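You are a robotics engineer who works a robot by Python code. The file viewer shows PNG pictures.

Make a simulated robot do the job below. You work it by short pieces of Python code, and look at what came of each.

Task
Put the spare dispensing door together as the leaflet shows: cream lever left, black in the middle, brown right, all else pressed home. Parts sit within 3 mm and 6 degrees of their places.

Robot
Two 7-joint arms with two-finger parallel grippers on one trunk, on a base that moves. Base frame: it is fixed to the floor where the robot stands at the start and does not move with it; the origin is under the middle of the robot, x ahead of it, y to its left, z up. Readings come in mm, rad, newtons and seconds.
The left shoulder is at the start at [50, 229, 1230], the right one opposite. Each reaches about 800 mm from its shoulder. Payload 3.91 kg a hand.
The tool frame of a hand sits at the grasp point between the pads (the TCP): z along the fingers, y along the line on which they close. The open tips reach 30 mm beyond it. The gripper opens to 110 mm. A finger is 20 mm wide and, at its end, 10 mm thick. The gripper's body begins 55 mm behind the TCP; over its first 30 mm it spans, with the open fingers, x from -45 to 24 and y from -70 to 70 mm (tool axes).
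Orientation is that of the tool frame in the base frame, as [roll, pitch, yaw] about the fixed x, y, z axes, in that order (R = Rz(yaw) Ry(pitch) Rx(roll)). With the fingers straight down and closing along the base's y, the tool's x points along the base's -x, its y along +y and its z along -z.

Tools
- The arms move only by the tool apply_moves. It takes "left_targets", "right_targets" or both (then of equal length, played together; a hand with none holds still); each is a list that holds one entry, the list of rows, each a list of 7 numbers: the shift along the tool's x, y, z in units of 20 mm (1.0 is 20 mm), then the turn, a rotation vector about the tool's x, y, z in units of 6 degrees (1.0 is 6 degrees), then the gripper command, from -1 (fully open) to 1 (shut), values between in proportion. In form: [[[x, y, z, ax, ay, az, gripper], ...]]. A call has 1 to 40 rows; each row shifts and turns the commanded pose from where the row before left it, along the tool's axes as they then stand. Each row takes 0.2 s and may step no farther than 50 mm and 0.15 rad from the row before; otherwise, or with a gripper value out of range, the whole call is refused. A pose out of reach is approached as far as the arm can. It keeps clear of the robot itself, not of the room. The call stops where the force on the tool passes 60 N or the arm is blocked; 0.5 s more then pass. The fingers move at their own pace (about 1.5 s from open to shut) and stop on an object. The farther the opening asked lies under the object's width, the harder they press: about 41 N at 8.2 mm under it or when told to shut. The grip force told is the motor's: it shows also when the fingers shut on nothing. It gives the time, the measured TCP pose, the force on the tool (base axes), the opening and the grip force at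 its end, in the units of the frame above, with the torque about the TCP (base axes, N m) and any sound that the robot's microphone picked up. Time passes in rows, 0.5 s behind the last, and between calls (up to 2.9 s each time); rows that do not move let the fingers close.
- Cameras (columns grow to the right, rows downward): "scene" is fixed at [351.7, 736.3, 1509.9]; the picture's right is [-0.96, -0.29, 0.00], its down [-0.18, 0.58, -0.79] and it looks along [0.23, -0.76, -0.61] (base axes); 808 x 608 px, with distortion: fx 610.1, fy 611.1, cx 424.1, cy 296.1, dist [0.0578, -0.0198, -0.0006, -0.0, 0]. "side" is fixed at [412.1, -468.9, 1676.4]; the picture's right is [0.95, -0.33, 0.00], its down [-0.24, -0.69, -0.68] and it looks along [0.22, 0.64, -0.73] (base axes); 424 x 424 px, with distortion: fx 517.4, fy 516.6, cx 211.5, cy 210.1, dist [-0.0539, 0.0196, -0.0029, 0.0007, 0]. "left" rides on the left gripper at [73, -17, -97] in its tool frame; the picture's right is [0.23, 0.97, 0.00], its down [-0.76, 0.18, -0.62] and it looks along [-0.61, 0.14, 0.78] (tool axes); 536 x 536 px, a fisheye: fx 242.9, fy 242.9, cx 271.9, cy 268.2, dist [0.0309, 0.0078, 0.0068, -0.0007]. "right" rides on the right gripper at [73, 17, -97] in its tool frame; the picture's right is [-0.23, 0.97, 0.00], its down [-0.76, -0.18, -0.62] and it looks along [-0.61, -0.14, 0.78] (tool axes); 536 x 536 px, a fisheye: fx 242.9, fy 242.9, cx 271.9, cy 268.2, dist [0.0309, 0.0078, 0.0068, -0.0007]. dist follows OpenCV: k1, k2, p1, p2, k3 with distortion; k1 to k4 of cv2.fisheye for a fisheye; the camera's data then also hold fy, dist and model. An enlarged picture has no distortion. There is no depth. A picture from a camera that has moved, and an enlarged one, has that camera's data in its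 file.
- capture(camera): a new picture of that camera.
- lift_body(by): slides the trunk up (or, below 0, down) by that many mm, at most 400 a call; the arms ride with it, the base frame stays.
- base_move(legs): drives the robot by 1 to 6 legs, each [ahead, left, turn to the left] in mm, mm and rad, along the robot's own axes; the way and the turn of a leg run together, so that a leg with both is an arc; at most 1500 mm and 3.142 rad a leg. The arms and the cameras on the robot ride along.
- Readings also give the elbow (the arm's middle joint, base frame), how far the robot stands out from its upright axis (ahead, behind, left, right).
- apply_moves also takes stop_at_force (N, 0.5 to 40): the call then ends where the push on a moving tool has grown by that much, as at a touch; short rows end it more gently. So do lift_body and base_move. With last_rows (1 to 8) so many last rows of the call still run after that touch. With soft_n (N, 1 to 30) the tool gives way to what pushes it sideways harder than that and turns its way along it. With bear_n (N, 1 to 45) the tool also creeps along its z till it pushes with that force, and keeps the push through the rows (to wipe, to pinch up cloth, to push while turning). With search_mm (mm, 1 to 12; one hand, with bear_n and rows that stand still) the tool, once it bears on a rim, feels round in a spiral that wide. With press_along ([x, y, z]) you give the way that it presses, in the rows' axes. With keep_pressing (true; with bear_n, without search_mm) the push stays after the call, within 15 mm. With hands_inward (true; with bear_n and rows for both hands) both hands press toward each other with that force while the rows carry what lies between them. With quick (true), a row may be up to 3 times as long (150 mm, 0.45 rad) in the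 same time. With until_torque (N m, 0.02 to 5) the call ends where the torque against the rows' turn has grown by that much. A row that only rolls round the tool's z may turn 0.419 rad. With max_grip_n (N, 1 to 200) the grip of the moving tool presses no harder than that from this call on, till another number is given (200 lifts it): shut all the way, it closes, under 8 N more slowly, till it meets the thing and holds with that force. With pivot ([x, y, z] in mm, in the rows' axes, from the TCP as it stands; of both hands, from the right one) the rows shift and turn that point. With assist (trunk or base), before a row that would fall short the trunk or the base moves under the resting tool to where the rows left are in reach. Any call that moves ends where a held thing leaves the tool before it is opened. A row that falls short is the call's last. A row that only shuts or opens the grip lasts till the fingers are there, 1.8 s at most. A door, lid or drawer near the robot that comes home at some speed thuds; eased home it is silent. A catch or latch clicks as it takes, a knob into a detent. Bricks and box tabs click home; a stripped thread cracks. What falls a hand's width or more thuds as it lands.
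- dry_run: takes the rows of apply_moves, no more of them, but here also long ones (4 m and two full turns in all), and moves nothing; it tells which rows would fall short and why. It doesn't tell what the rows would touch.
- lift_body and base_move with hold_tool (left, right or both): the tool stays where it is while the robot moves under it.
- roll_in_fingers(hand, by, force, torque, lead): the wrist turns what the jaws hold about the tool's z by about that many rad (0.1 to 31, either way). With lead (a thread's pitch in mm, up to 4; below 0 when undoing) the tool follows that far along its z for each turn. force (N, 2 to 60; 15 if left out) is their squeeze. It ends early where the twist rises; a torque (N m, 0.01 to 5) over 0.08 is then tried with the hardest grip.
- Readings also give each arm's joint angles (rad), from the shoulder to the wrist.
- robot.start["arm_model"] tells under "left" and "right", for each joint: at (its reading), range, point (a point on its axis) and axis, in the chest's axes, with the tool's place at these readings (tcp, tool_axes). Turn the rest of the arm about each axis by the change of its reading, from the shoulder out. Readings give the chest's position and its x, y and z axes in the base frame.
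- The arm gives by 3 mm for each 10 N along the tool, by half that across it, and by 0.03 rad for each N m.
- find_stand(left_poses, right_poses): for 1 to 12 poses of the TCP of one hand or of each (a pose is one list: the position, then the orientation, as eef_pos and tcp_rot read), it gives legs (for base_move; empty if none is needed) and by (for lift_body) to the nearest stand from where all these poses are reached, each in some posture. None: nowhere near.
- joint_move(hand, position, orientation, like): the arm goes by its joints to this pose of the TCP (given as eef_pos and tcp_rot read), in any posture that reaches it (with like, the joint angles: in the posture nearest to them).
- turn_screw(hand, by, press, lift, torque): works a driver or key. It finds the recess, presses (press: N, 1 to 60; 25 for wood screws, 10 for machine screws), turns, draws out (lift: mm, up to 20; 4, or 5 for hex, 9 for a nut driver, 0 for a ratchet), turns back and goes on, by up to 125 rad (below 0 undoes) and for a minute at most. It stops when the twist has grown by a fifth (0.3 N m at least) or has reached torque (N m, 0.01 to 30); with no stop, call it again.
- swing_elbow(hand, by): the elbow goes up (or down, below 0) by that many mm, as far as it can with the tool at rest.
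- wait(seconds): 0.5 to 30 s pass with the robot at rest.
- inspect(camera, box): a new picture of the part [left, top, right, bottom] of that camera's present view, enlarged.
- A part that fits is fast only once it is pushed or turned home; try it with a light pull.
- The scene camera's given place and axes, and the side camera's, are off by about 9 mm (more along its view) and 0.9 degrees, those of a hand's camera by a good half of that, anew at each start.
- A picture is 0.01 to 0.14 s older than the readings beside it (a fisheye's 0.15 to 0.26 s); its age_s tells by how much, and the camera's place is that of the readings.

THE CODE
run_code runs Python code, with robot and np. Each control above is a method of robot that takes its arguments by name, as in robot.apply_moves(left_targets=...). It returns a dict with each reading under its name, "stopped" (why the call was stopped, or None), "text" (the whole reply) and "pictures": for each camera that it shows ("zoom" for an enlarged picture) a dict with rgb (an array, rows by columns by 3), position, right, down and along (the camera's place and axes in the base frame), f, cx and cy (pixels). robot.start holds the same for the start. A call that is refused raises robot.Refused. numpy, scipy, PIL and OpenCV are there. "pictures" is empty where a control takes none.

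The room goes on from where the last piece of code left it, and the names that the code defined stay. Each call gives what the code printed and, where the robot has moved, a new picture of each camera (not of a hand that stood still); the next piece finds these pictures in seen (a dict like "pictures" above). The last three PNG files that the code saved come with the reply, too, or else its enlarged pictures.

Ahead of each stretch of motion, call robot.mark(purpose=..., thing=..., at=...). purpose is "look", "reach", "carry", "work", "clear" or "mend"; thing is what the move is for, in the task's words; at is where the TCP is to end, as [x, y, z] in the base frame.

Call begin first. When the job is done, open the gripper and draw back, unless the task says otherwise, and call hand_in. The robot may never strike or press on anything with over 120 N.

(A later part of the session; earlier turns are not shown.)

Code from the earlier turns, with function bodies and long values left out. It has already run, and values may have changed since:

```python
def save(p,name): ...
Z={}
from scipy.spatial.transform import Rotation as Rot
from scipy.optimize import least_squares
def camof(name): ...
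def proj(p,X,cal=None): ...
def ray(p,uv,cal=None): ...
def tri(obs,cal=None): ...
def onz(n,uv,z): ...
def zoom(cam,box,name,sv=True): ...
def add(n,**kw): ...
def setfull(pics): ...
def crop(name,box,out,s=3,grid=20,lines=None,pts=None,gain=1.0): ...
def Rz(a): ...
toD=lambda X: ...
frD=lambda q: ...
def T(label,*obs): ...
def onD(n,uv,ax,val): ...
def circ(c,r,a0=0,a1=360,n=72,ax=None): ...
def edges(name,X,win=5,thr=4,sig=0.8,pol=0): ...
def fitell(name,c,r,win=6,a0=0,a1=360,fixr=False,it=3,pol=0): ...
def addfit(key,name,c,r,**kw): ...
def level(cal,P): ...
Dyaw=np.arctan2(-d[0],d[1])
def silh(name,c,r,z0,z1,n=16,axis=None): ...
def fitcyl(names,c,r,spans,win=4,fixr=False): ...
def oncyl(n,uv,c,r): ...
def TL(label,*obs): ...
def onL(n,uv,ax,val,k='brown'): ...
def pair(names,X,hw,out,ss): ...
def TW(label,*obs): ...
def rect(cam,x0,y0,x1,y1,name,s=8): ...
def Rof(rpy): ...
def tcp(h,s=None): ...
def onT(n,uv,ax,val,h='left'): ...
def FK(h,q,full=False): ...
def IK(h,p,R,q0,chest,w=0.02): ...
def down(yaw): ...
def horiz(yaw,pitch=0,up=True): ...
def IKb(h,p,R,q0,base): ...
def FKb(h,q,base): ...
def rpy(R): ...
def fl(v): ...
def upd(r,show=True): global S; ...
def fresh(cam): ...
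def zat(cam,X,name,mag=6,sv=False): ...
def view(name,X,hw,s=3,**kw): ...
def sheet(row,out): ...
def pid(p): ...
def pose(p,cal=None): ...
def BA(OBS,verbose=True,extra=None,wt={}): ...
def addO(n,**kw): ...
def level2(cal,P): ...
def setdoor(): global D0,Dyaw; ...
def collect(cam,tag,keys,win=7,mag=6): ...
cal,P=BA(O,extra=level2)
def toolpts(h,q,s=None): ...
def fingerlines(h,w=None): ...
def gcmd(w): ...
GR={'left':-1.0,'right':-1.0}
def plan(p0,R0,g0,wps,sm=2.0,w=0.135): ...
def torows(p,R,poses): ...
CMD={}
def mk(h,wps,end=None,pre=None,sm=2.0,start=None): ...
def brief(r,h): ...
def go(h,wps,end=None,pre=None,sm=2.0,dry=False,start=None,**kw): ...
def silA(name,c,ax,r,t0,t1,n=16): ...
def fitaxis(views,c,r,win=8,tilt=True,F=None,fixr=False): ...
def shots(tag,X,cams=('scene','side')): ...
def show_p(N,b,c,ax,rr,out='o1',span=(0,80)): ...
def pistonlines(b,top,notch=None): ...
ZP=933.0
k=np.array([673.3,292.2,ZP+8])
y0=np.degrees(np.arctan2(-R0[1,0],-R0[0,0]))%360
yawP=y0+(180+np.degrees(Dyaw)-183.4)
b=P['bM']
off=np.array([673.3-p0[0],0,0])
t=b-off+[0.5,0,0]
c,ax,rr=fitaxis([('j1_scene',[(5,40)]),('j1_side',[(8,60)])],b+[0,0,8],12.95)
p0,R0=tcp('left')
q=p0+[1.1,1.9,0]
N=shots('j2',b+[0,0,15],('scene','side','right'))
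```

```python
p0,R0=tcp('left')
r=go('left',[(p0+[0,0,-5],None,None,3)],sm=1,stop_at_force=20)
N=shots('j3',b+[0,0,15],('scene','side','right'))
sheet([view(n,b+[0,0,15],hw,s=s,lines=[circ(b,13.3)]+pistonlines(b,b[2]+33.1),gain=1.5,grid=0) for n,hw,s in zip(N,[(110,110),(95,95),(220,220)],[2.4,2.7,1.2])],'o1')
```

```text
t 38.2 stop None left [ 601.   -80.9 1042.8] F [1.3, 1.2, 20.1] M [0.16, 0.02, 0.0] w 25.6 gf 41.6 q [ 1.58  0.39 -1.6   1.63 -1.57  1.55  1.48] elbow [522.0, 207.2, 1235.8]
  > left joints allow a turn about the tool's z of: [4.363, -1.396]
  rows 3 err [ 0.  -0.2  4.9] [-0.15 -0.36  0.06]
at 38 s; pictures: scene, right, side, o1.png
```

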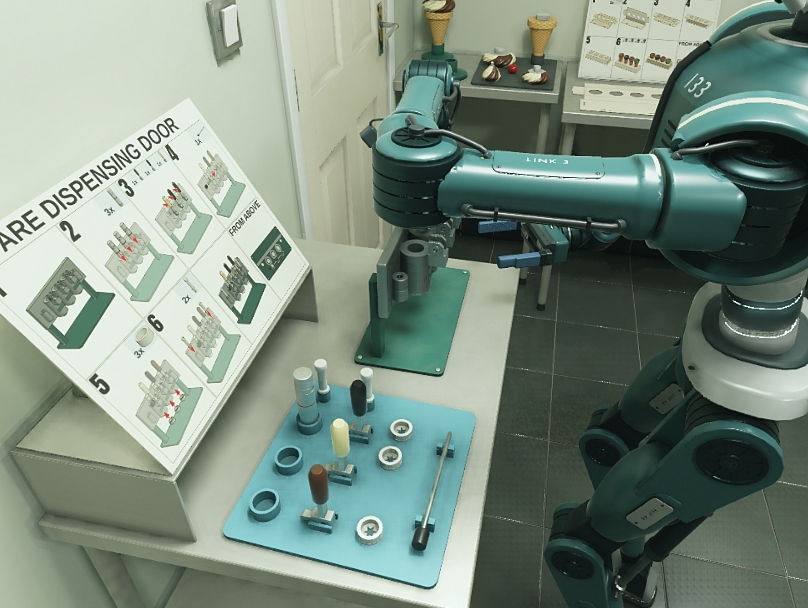

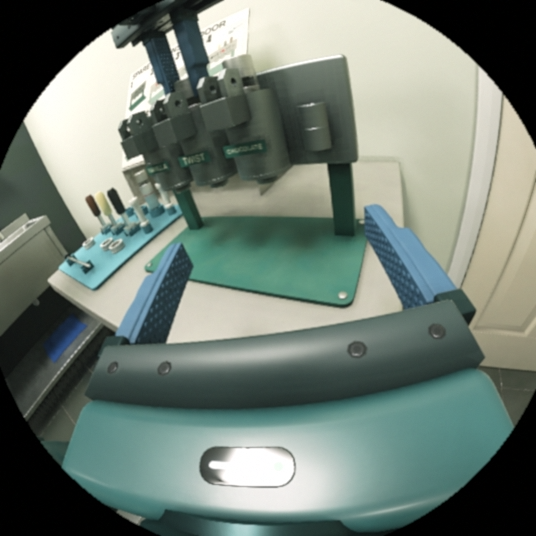

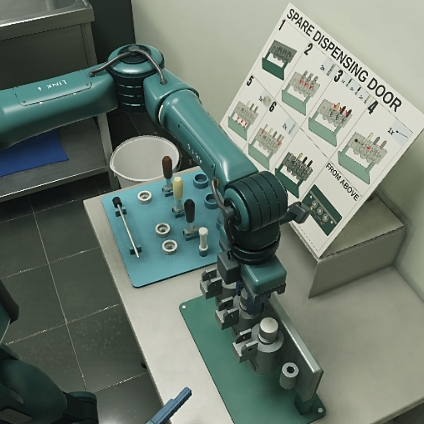

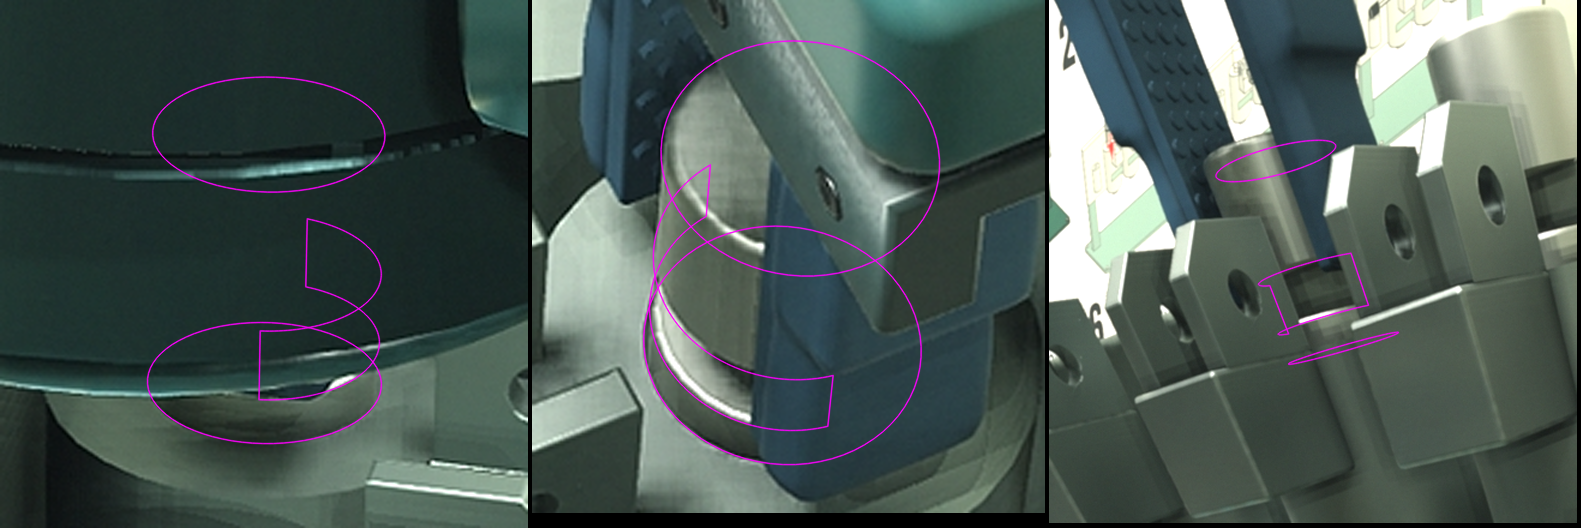

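```python
X=(P['bM']+P['bR'])/2+[0,0,15]
zat('side',X,'j4_side'); zat('left',P['bR']+[0,0,25],'j4_left',mag=5)
def ringz(n,b,z,a0,a1,r=12.95,win=6,pol=0):
    for it in range(3):
        I,E,Nn=edges(n,circ([b[0],b[1],z],r,a0,a1,30),win if it==0 else 2.5,pol=pol)
        z=least_squares(lambda x:((proj(Z[n],circ([b[0],b[1],x[0]],r,a0,a1,30))[I]-E)*Nn).sum(1),[z],loss='cauchy',f_scale=.4).x[0]
    return round(z-b[2],2),len(I)
for k in['bM','bR']: print(k,[ringz('j4_side',P[k],P[k][2]+z,185,230,win=5,pol=pl) for z,pl in[(5.5,1),(5.5,-1),(15,1),(15,-1)]])
crop('j4_side',[60,20,380,424],'o1',s=3,gain=1.3,lines=pistonlines(P['bM'],P['bM'][2]+33.1)+pistonlines(P['bR'],P['bR'][2]+33.1))
crop('j3_right',[150,150,536,500],'o2',s=3,gain=1.5)
```

```text
bM [(np.float64(6.28), 30), (np.float64(7.61), 30), (np.float64(14.93), 11), (np.float64(15.2), 22)]
bR [(np.float64(6.86), 30), (np.float64(8.45), 30), (np.float64(15.53), 12), (np.float64(16.01), 18)]
at 38 s; pictures: o1.png, o2.png
```

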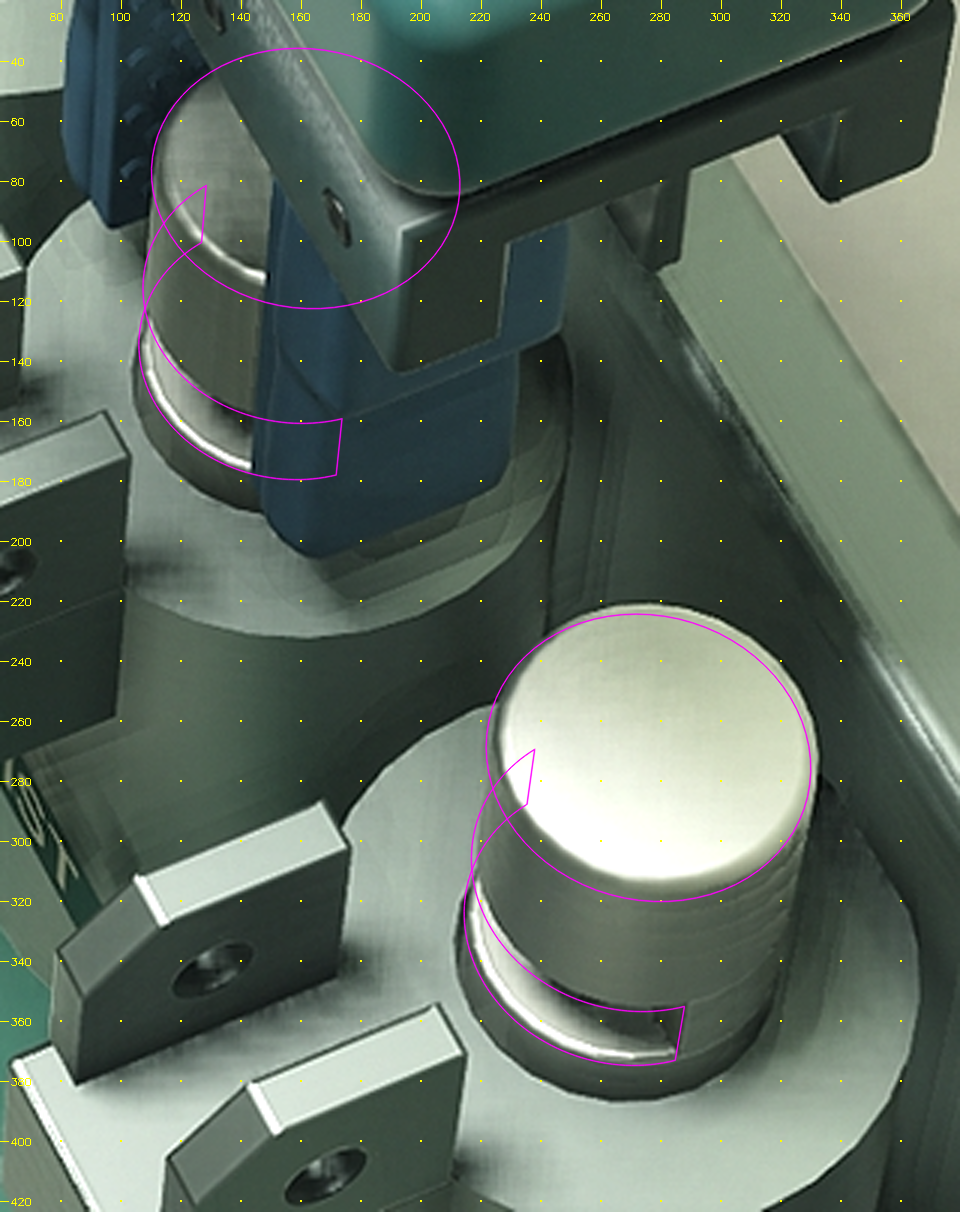

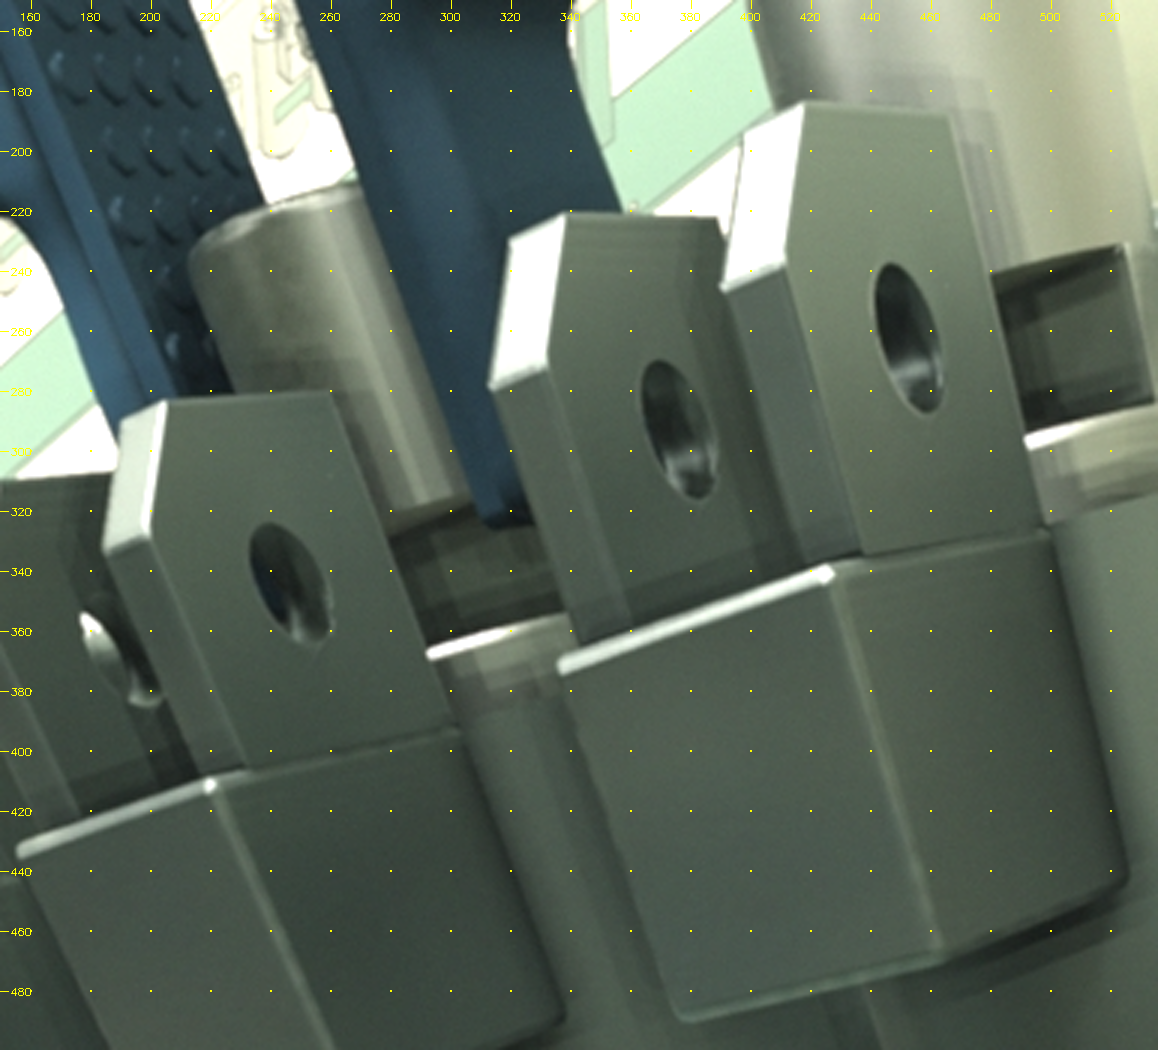

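```python
p0,R0=tcp('left')
robot.mark(purpose='clear',thing='piston',at=fl(p0+[0,0,42]))
r=go('left',[(p0+[0,0,49],None,None,22)],pre=[40],sm=1.5)
k=np.array([677.2,222.4,ZP+8])
robot.mark(purpose='reach',thing='piston',at=fl(k))
r=go('left',[([640,90,1085],down(205),42,44),(k+[0,0,60],down(223),None,44),(k,None,None,18)],end=[0])
```

```text
t 40.7 stop None left [ 600.2  -81.8 1077.9] F [-0.1, -0.1, -0.1] M [0.0, 0.01, -0.01] w 40.0 gf 0.1 q [ 1.64  0.39 -1.55  1.62 -1.51  1.61  1.47] elbow [520.2, 210.5, 1255.1]
  > left joints allow a turn about the tool's z of: [4.363, -1.571]
  rows 5 err [ -0.8  -0.9 -13.9] [-0.29  0.61  0.06]
t 44.5 stop None left [677.7 225.4 942.4] F [0.7, 0.0, 0.1] M [0.02, -0.03, 0.01] w 25.3 gf 41.4 q [ 1.38  1.02 -1.63  1.48 -1.66  1.35  1.37] elbow [428.6, 376.7, 1201.6]
  > left joints allow a turn about the tool's z of: [4.363, -1.571]
  rows 15 err [0.5 3.  1.4] [0.23 0.14 0.03]
at 45 s; pictures: scene, right, left, side
```

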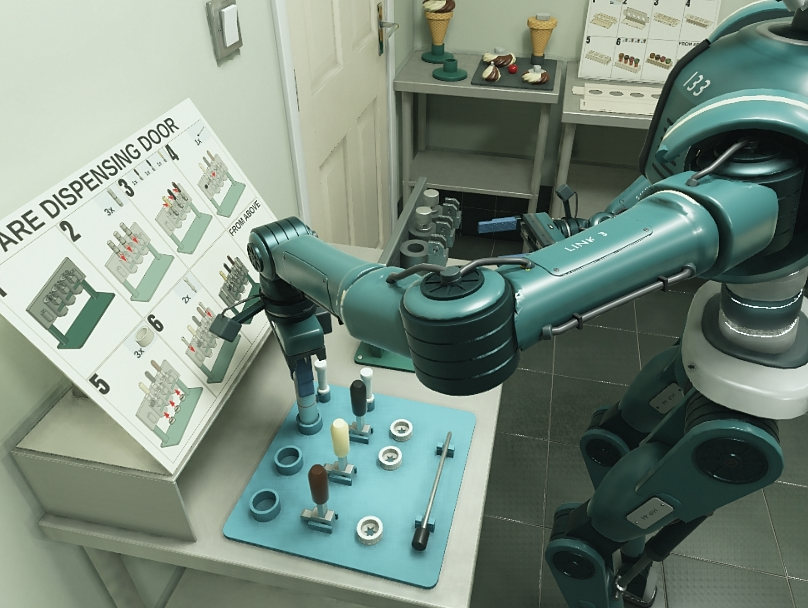

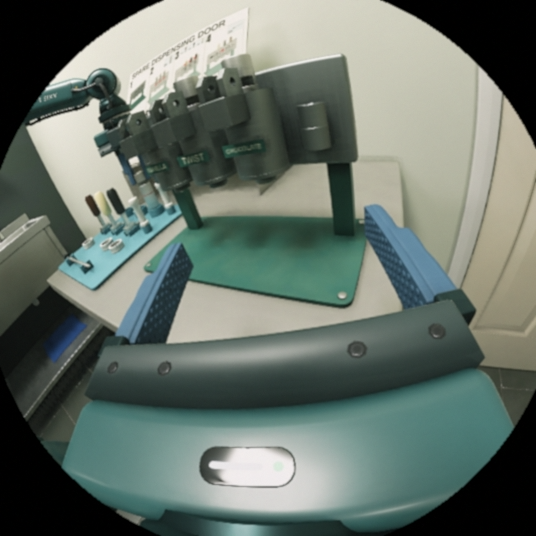

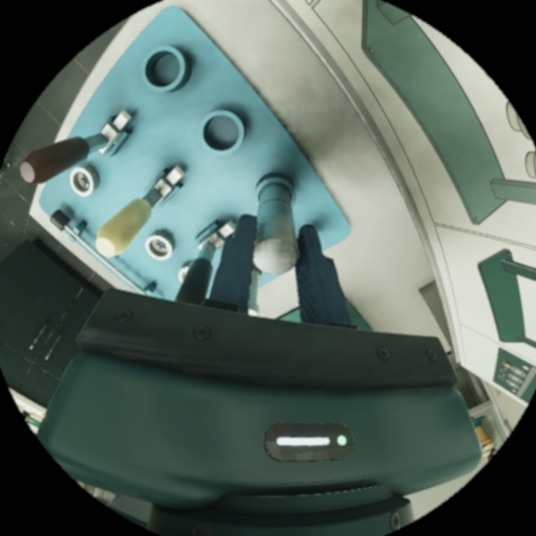

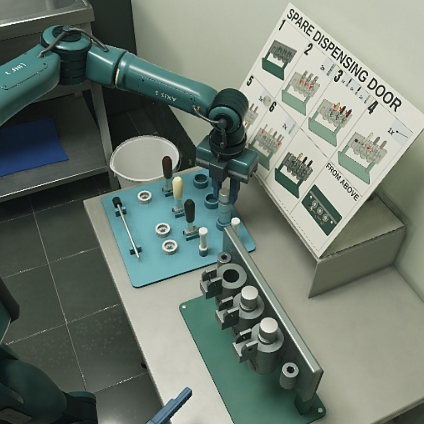

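```python
def blend(A,B,f): return A[0]+f*(B[0]-A[0]), Rot.from_rotvec(f*Rot.from_matrix(B[1]@A[1].T).as_rotvec()).as_matrix()@A[1]
EST={'left':blend(CMD['left'],tcp('left'),0.6),'right':tcp('right')}; NE={'left':2,'right':1}
def after(h,r,poses,rows,contact):
    GR[h]=rows[-1][6]; CMD[h]=poses[-1][:2]; brief(r,h); p,R=tcp(h)
    print('  rows',len(rows),'err',p-poses[-1][0],np.degrees(Rot.from_matrix(R@poses[-1][1].T).as_rotvec()))
    if r['stopped']: EST[h]=tcp(h); NE[h]=0
    elif contact: EST[h]=CMD[h]
    else: NE[h]+=1; EST[h]=blend(CMD[h],tcp(h),max(1/NE[h],0.25))
def go(h,wps,end=None,pre=None,sm=2.0,dry=False,contact=False,**kw):
    rows,poses=mk(h,wps,end,pre,sm,EST[h])
    if dry: print(len(rows),'rows;',robot.dry_run(**{h+'_targets':[rows]})['text']); return
    r=upd(robot.apply_moves(**{h+'_targets':[rows]},**kw),False); after(h,r,poses,rows,contact)
    if 'soft_n' in kw or 'bear_n' in kw: NE[h]=0
    return r
def yawof(R): return np.degrees(np.arctan2(-R[1,0],-R[0,0]))%360
p0,R0=EST['left']; y0=yawof(R0); yawP=y0+(180+np.degrees(Dyaw)-243.1); print(y0,yawP)
b=P['bL']; offx=(np.array([677.2,222.4,0])-p0)@R0[:,0]; t=b-offx*down(yawP)[:,0]; print(offx,t)
robot.mark(purpose='carry',thing='piston',at=[t[0],t[1],1042])
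r=go('left',[(p0+[0,0,28],None,None,16),([672,222,1065],down(205),None,38),([640,140,1150],down(180),None,44),([t[0],t[1],1150],down(yawP),None,44),([t[0],t[1],1120],None,None,14)])
N=shots('k1',b+[0,0,30],('scene','side','right','left'))
c,ax,rr=fitaxis([('k1_scene',[(5,30)]),('k1_side',[(8,60)])],b+[0,0,8],12.95)
show_p(N,b,c,ax,rr)
```

```text
223.01750982585182 165.07747391063663
-2.01218275518551 [ 598.18  -22.07 1000.3 ]
t 48.1 stop None left [ 599.   -22.9 1119.5] F [0.4, 0.3, -3.8] M [-0.01, -0.03, 0.04] w 25.3 gf 41.1 q [ 1.71  0.56 -1.5   1.73 -1.43  1.7   1.07] elbow [507.2, 259.0, 1267.7]
  > left joints allow a turn about the tool's z of: [4.014, -1.92]
  rows 16 err [ 0.82 -0.83 -0.5 ] [ 0.14 -0.04  0.2 ]
  fit [-0.58 -0.56] lean deg [ 0.41 -0.05] r 13.0 [('scene', 0, 12, -0.1), ('scene', 1, 8, 0.1), ('_side', 0, 13, 0.1), ('_side', 1, 16, -0.1)]
at 48 s; pictures: scene, right, left, side, o1.png
```

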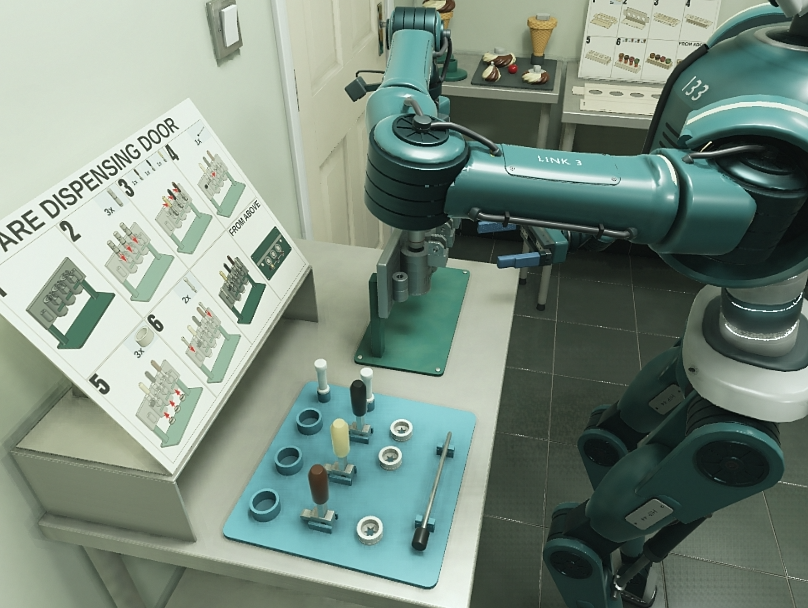

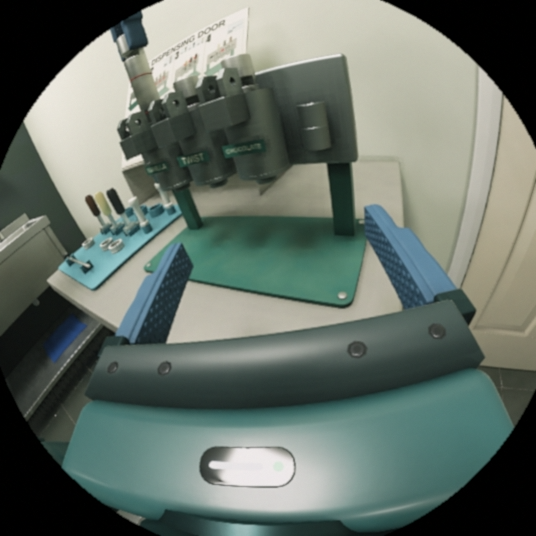

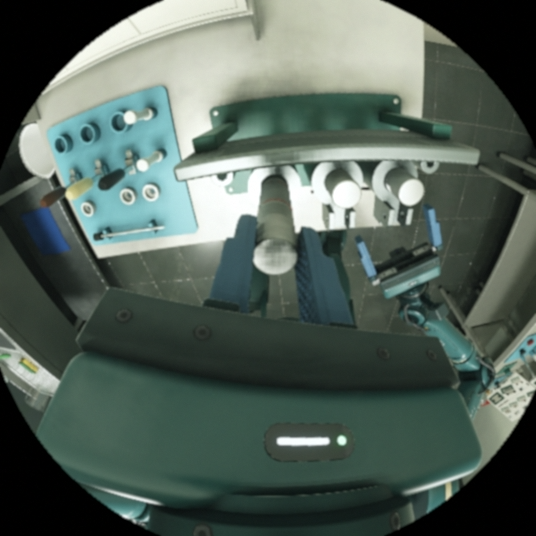

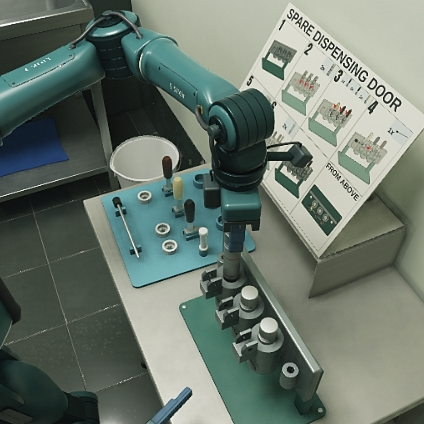

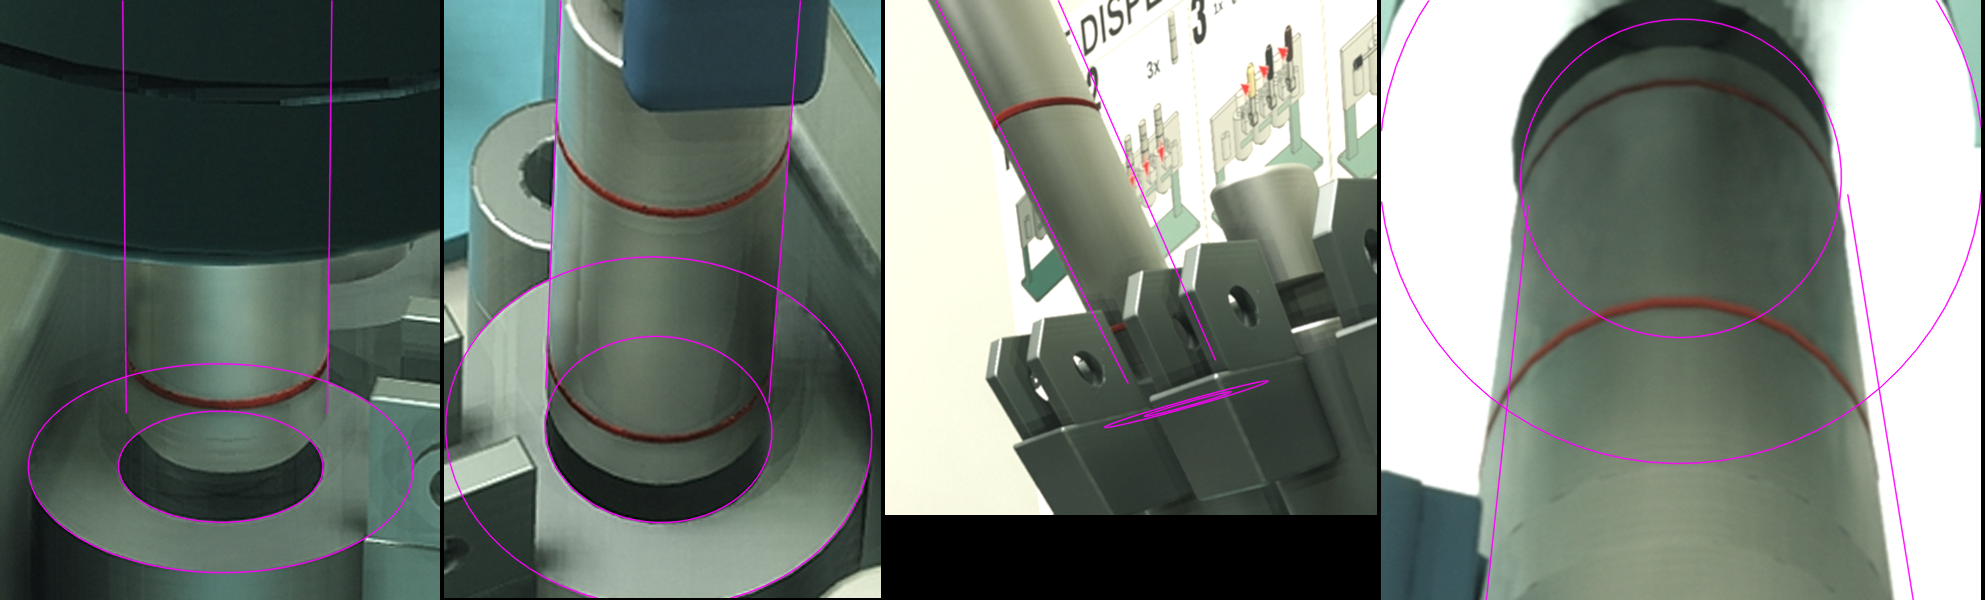

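```python
p0,R0=EST['left']; q=p0+[0.8,0.6,0]
robot.mark(purpose='work',thing='piston',at=[q[0],q[1],1043])
r=go('left',[(q+[0,0,-3],None,None,4),([q[0],q[1],1033],None,None,5)],sm=1,stop_at_force=32,contact=True)
zat('side',P['bL']+[0,-20,15],'k2_side')
for k in['bL','bM']: print(k,[ringz('k2_side',P[k],P[k][2]+z,185,230,win=5,pol=pl) for z,pl in[(5.5,1),(5.5,-1),(15,1),(15,-1)]])
crop('k2_side',[60,40,380,424],'o1',s=2.4,gain=1.3,lines=pistonlines(P['bM'],P['bM'][2]+33.5)+pistonlines(P['bL'],P['bL'][2]+33.5))
```

```text
t 52.2 stop None left [ 598.3  -21.4 1043.1] F [-2.0, 0.7, 15.2] M [0.07, 0.13, 0.02] w 25.3 gf 41.2 q [ 1.58  0.58 -1.59  1.76 -1.57  1.56  1.07] elbow [507.2, 265.3, 1233.4]
  > left joints allow a turn about the tool's z of: [4.014, -1.92]
  rows 19 err [-0.95  0.35 10.1 ] [ 0.07 -0.14  0.02]
bL [(np.float64(6.66), 24), (np.float64(8.06), 26), (np.float64(15.68), 5), (np.float64(15.81), 18)]
bM [(np.float64(6.87), 30), (np.float64(8.32), 30), (np.float64(15.61), 12), (np.float64(16.0), 18)]
at 52 s; pictures: scene, right, left, side, o1.png
```

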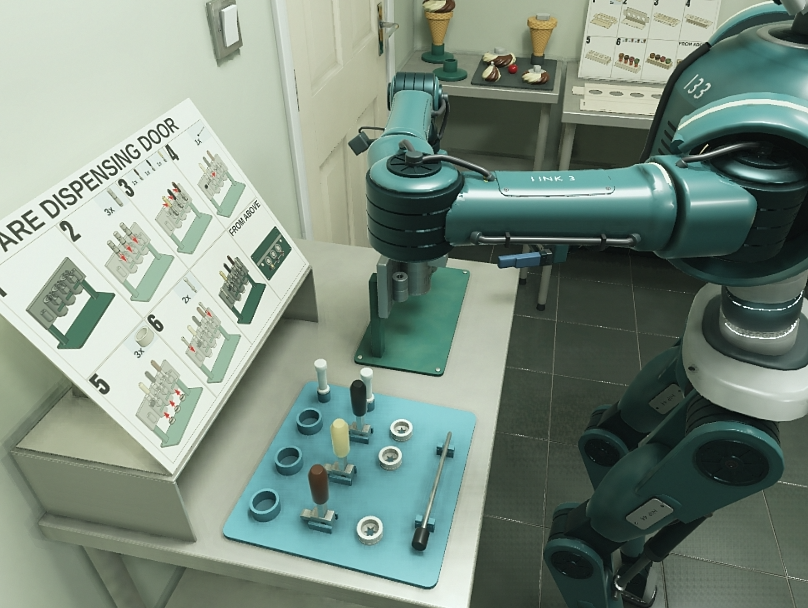

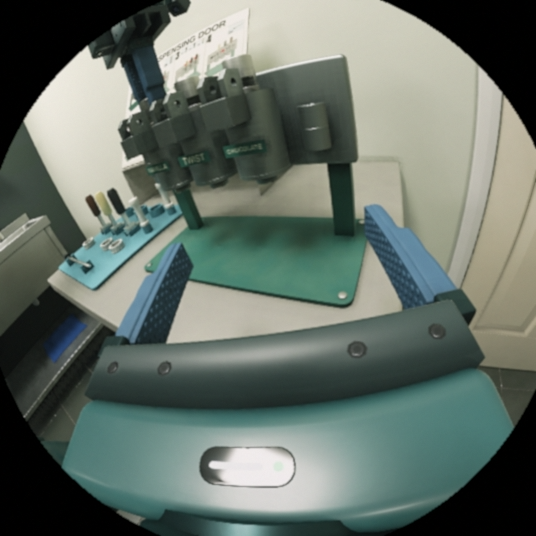

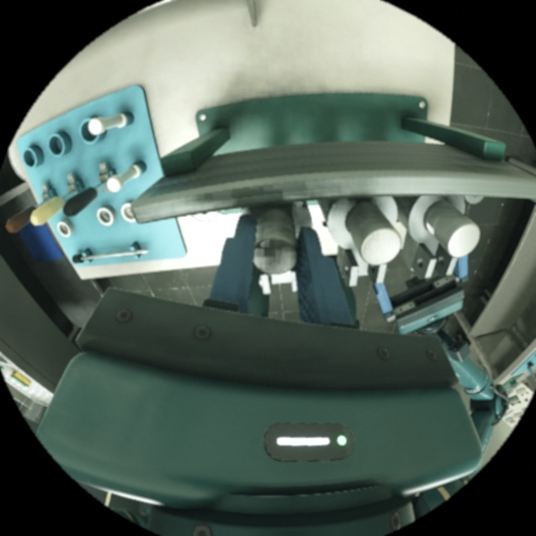

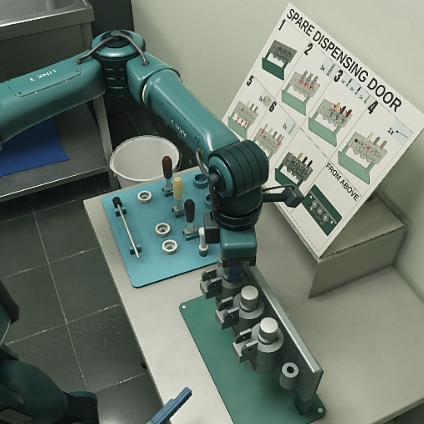

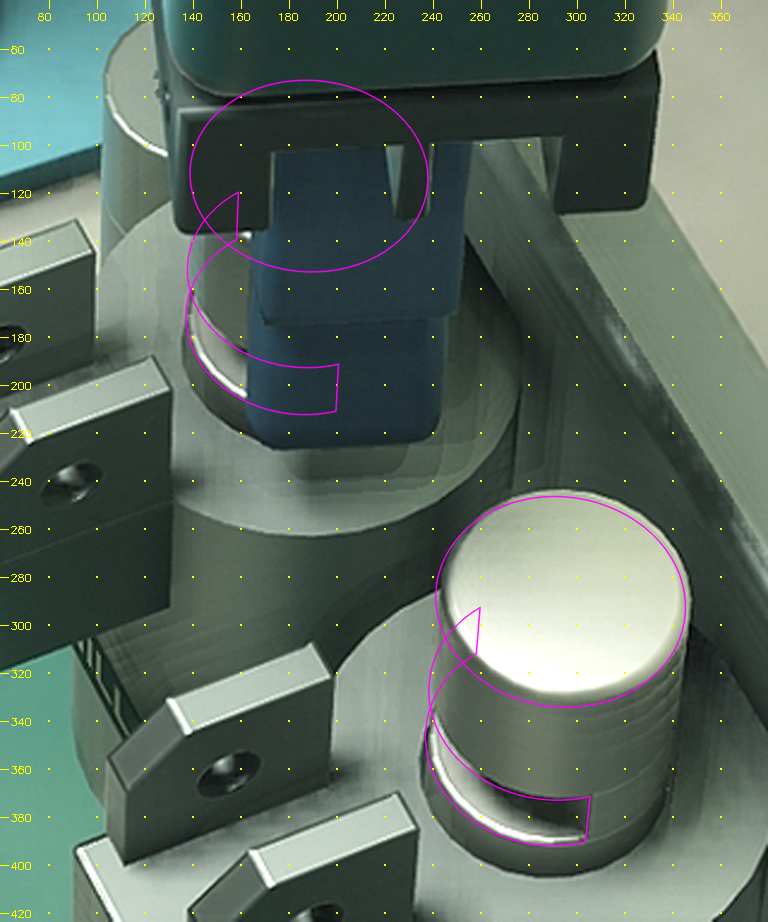

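```python
print('hole',onD('d3',(464,231),1,12.2),onD('d3',(504,122),1,-47.8),onD('d4',(223,276),1,-12.2),onD('d4',(140,124),1,47.8),onD('d4',(194,224),1,7.8),onD('d4',(114,76),1,67.8))
print('ear front',onD('d3',(467,390),1,72.2),onD('d3',(469,341),1,72.2))
Tyaw=np.arctan2(P['black'][0]-P['brown'][0],P['brown'][1]-P['black'][1]); print(np.degrees(Tyaw))
print('lever',onL('v4',(360,322),1,7),onL('v4',(479,349),1,7),onL('v4',(420,360),1,7),onL('v4',(454,371),1,7),onL('v4',(299,323),1,5),onL('v4',(420,410),1,11.5))
def release(h,unload,width,lift,thing,v=22):
    """take the load off, open, draw back, in one call"""
    p,R=EST[h]; p1=p+np.array(unload,float); poses=[]
    if np.linalg.norm(unload)>0.3: poses+=[(p+(p1-p)*0.6,R,GR[h]),(p1,R,GR[h])]
    poses+=[(p1,R,gcmd(width))]+plan(p1,R,gcmd(width),[(p1+np.array(l,float),None,None,v) for l in np.atleast_2d(lift)],1.5)
    rows=torows(p,R,poses); robot.mark(purpose='clear',thing=thing,at=fl(poses[-1][0]))
    r=upd(robot.apply_moves(**{h+'_targets':[rows]}),False); after(h,r,poses,rows,False); return r
r=release('left',[-0.8,0,9.5],40,[0,0,40],'piston')
ZL=934.2; k=np.array([591.6,358.2,ZL-17])
robot.mark(purpose='reach',thing='brown lever',at=fl(k))
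r=go('left',[([594,120,1083],down(175),38,44),(k+[0,0,78],down(183.05),None,44),(k,None,None,20)],end=[0])
```

```text
hole [-34.1   12.2   10.05] [-34.16 -47.8   10.08] [-33.84 -12.2   10.24] [-33.89  47.8   10.35] [-34.01   7.8   10.23] [-33.91  67.8   10.61]
ear front [-46.47  72.2    0.14] [-46.45  72.2   14.87]
3.0504964686930465
lever [ 13.95   7.   847.37] [-11.84   7.   848.02] [  1.73   7.   838.73] [ -5.58   7.   837.72] [ 29.2    5.   838.09] [  0.93  11.5  827.97]
t 54.1 stop None left [ 597.2  -20.5 1082.7] F [-0.8, -1.0, -0.1] M [0.03, -0.02, 0.01] w 40.4 gf 0.1 q [ 1.65  0.58 -1.54  1.76 -1.5   1.63  1.07] elbow [506.7, 261.6, 1253.2]
  > left joints allow a turn about the tool's z of: [4.014, -1.92]
  rows 7 err [-1.25  1.25  0.2 ] [ 0.07 -0.14  0.02]
t 58.3 stop None left [592.7 358.  917.9] F [0.5, 0.7, -0.2] M [-0.01, 0.0, -0.01] w 21.2 gf 41.0 q [ 1.28  1.42 -1.65  1.64 -1.64  1.22  0.43] elbow [324.3, 441.3, 1215.0]
  > left joints allow a turn about the tool's z of: [3.316, -2.443]
  rows 16 err [ 1.1 -0.2  0.7] [ 0.19  0.3  -0.3 ]
at 58 s; pictures: scene, right, left, side
```

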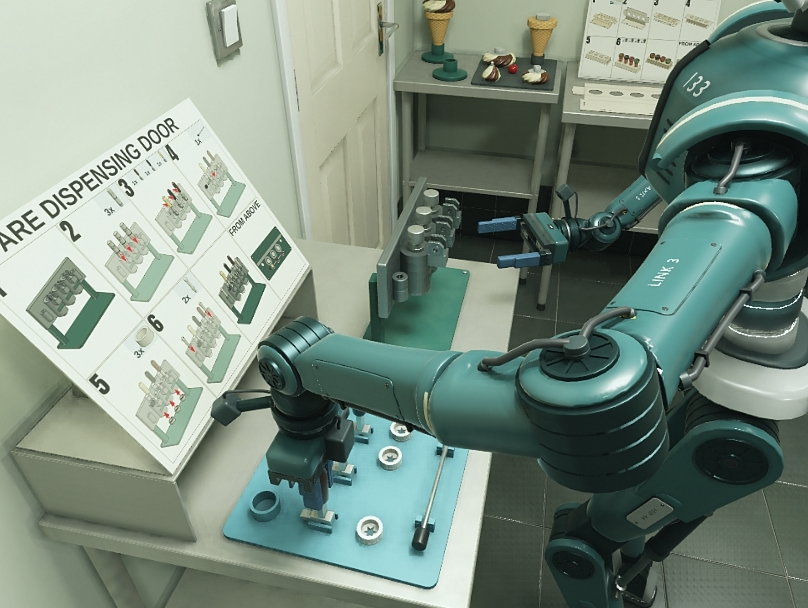

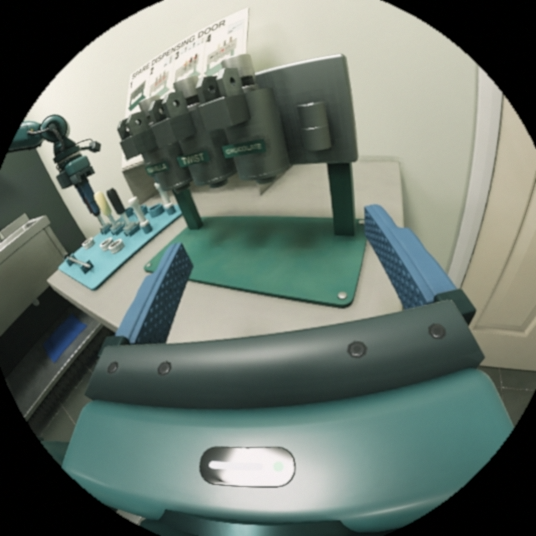

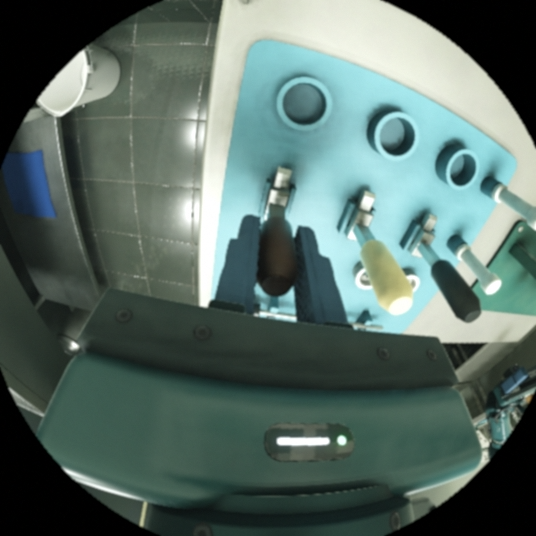

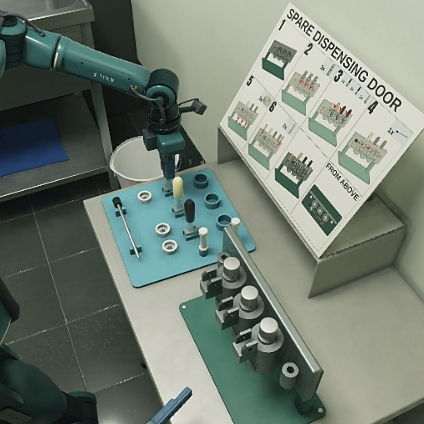

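```python
def leverlines():
    L=[[[-12,7,20],[14,7,20],[14,-7,20],[-12,-7,20],[-12,7,20]],[[-12,7,20],[-12,7,0],[14,7,0],[14,7,20]],[[-12,-7,20],[-12,-7,0],[14,-7,0],[14,-7,20]],[[-12,7,0],[-12,-7,0]],
       [[14,5,13.3],[26.3,5,13.3],[26.3,-5,13.3],[14,-5,13.3]],[[26.3,5,13.3],[29.3,5,11.3],[29.3,-5,11.3],[26.3,-5,13.3]]]
    a=np.linspace(0,2*np.pi,20)
    return [np.array(l,float) for l in L]+[np.c_[-2+3.65*np.cos(a),np.full(20,s*7),10+3.65*np.sin(a)] for s in(1,-1)]
def forklines(v):
    L=[]
    for s in(1,-1):
        for y in(7.8,12.2): L.append(frD([[-46.4,v+s*y,0],[-46.4,v+s*y,15],[-39,v+s*y,22],[-22,v+s*y,22]]))
    L.append(frD([[-50,v-12,0],[-50,v+12,0]])); return L
def lever_to(v,thing,key):
    p0,R0=EST['left']; H=p0[2]-828.2; yaw=yawof(R0)+np.degrees(Dyaw-Tyaw); ox=(P[key]-p0)@Rz(Tyaw)[:,0]; print('H',H,'ox',ox)
    t=frD([-65-ox,v,H+2.5]); f=frD([-32-ox,v,H])
    robot.mark(purpose='carry',thing=thing,at=fl(f))
    go('left',[(p0+[0,0,20],None,None,14),([p0[0]-30,p0[1]-12,1042],None,None,38),(frD([-92,max(150,v+70),H+8]),down(yaw),None,44),(frD([-96,v,H+3]),None,None,36),(t,None,None,10)])
    return H
HL=lever_to(-60,'brown lever','brown')
def leverview(tag,v,u=-65,w=2.5,dv=0,yaw=0,out='o1',fork=True):
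    Ls=[frD(l@Rz(np.radians(yaw)).T+[u,v+dv,w]) for l in leverlines()]+(forklines(v) if fork else [])
    X=frD([u/2-20,v,12]); sheet([view(f'{tag}_{c}',X,hw,s=s,lines=Ls,gain=g,grid=20) for c,hw,s,g in[('scene',(150,130),2,1.4),('side',(130,130),2,1.4),('left',(130,200),1.6,0.9)]],out)
N=shots('m1',frD([-52,-60,12]),('scene','side','left','right'))
leverview('m1',-60)
```

```text
H 89.17499999999973 ox -0.27467568493658734
t 63.2 stop None left [ 542.4 -145.7 1094.1] F [0.2, 0.0, -1.5] M [-0.01, 0.0, 0.01] w 21.2 gf 40.5 q [ 1.69  0.21 -1.55  1.64 -1.46  1.61  1.67] elbow [524.9, 152.0, 1269.7]
  > left joints allow a turn about the tool's z of: [4.538, -1.92]
  rows 23 err [-0.17  1.32  2.13] [ 0.15  0.01 -0.04]
at 63 s; pictures: scene, left, side, o1.png
```

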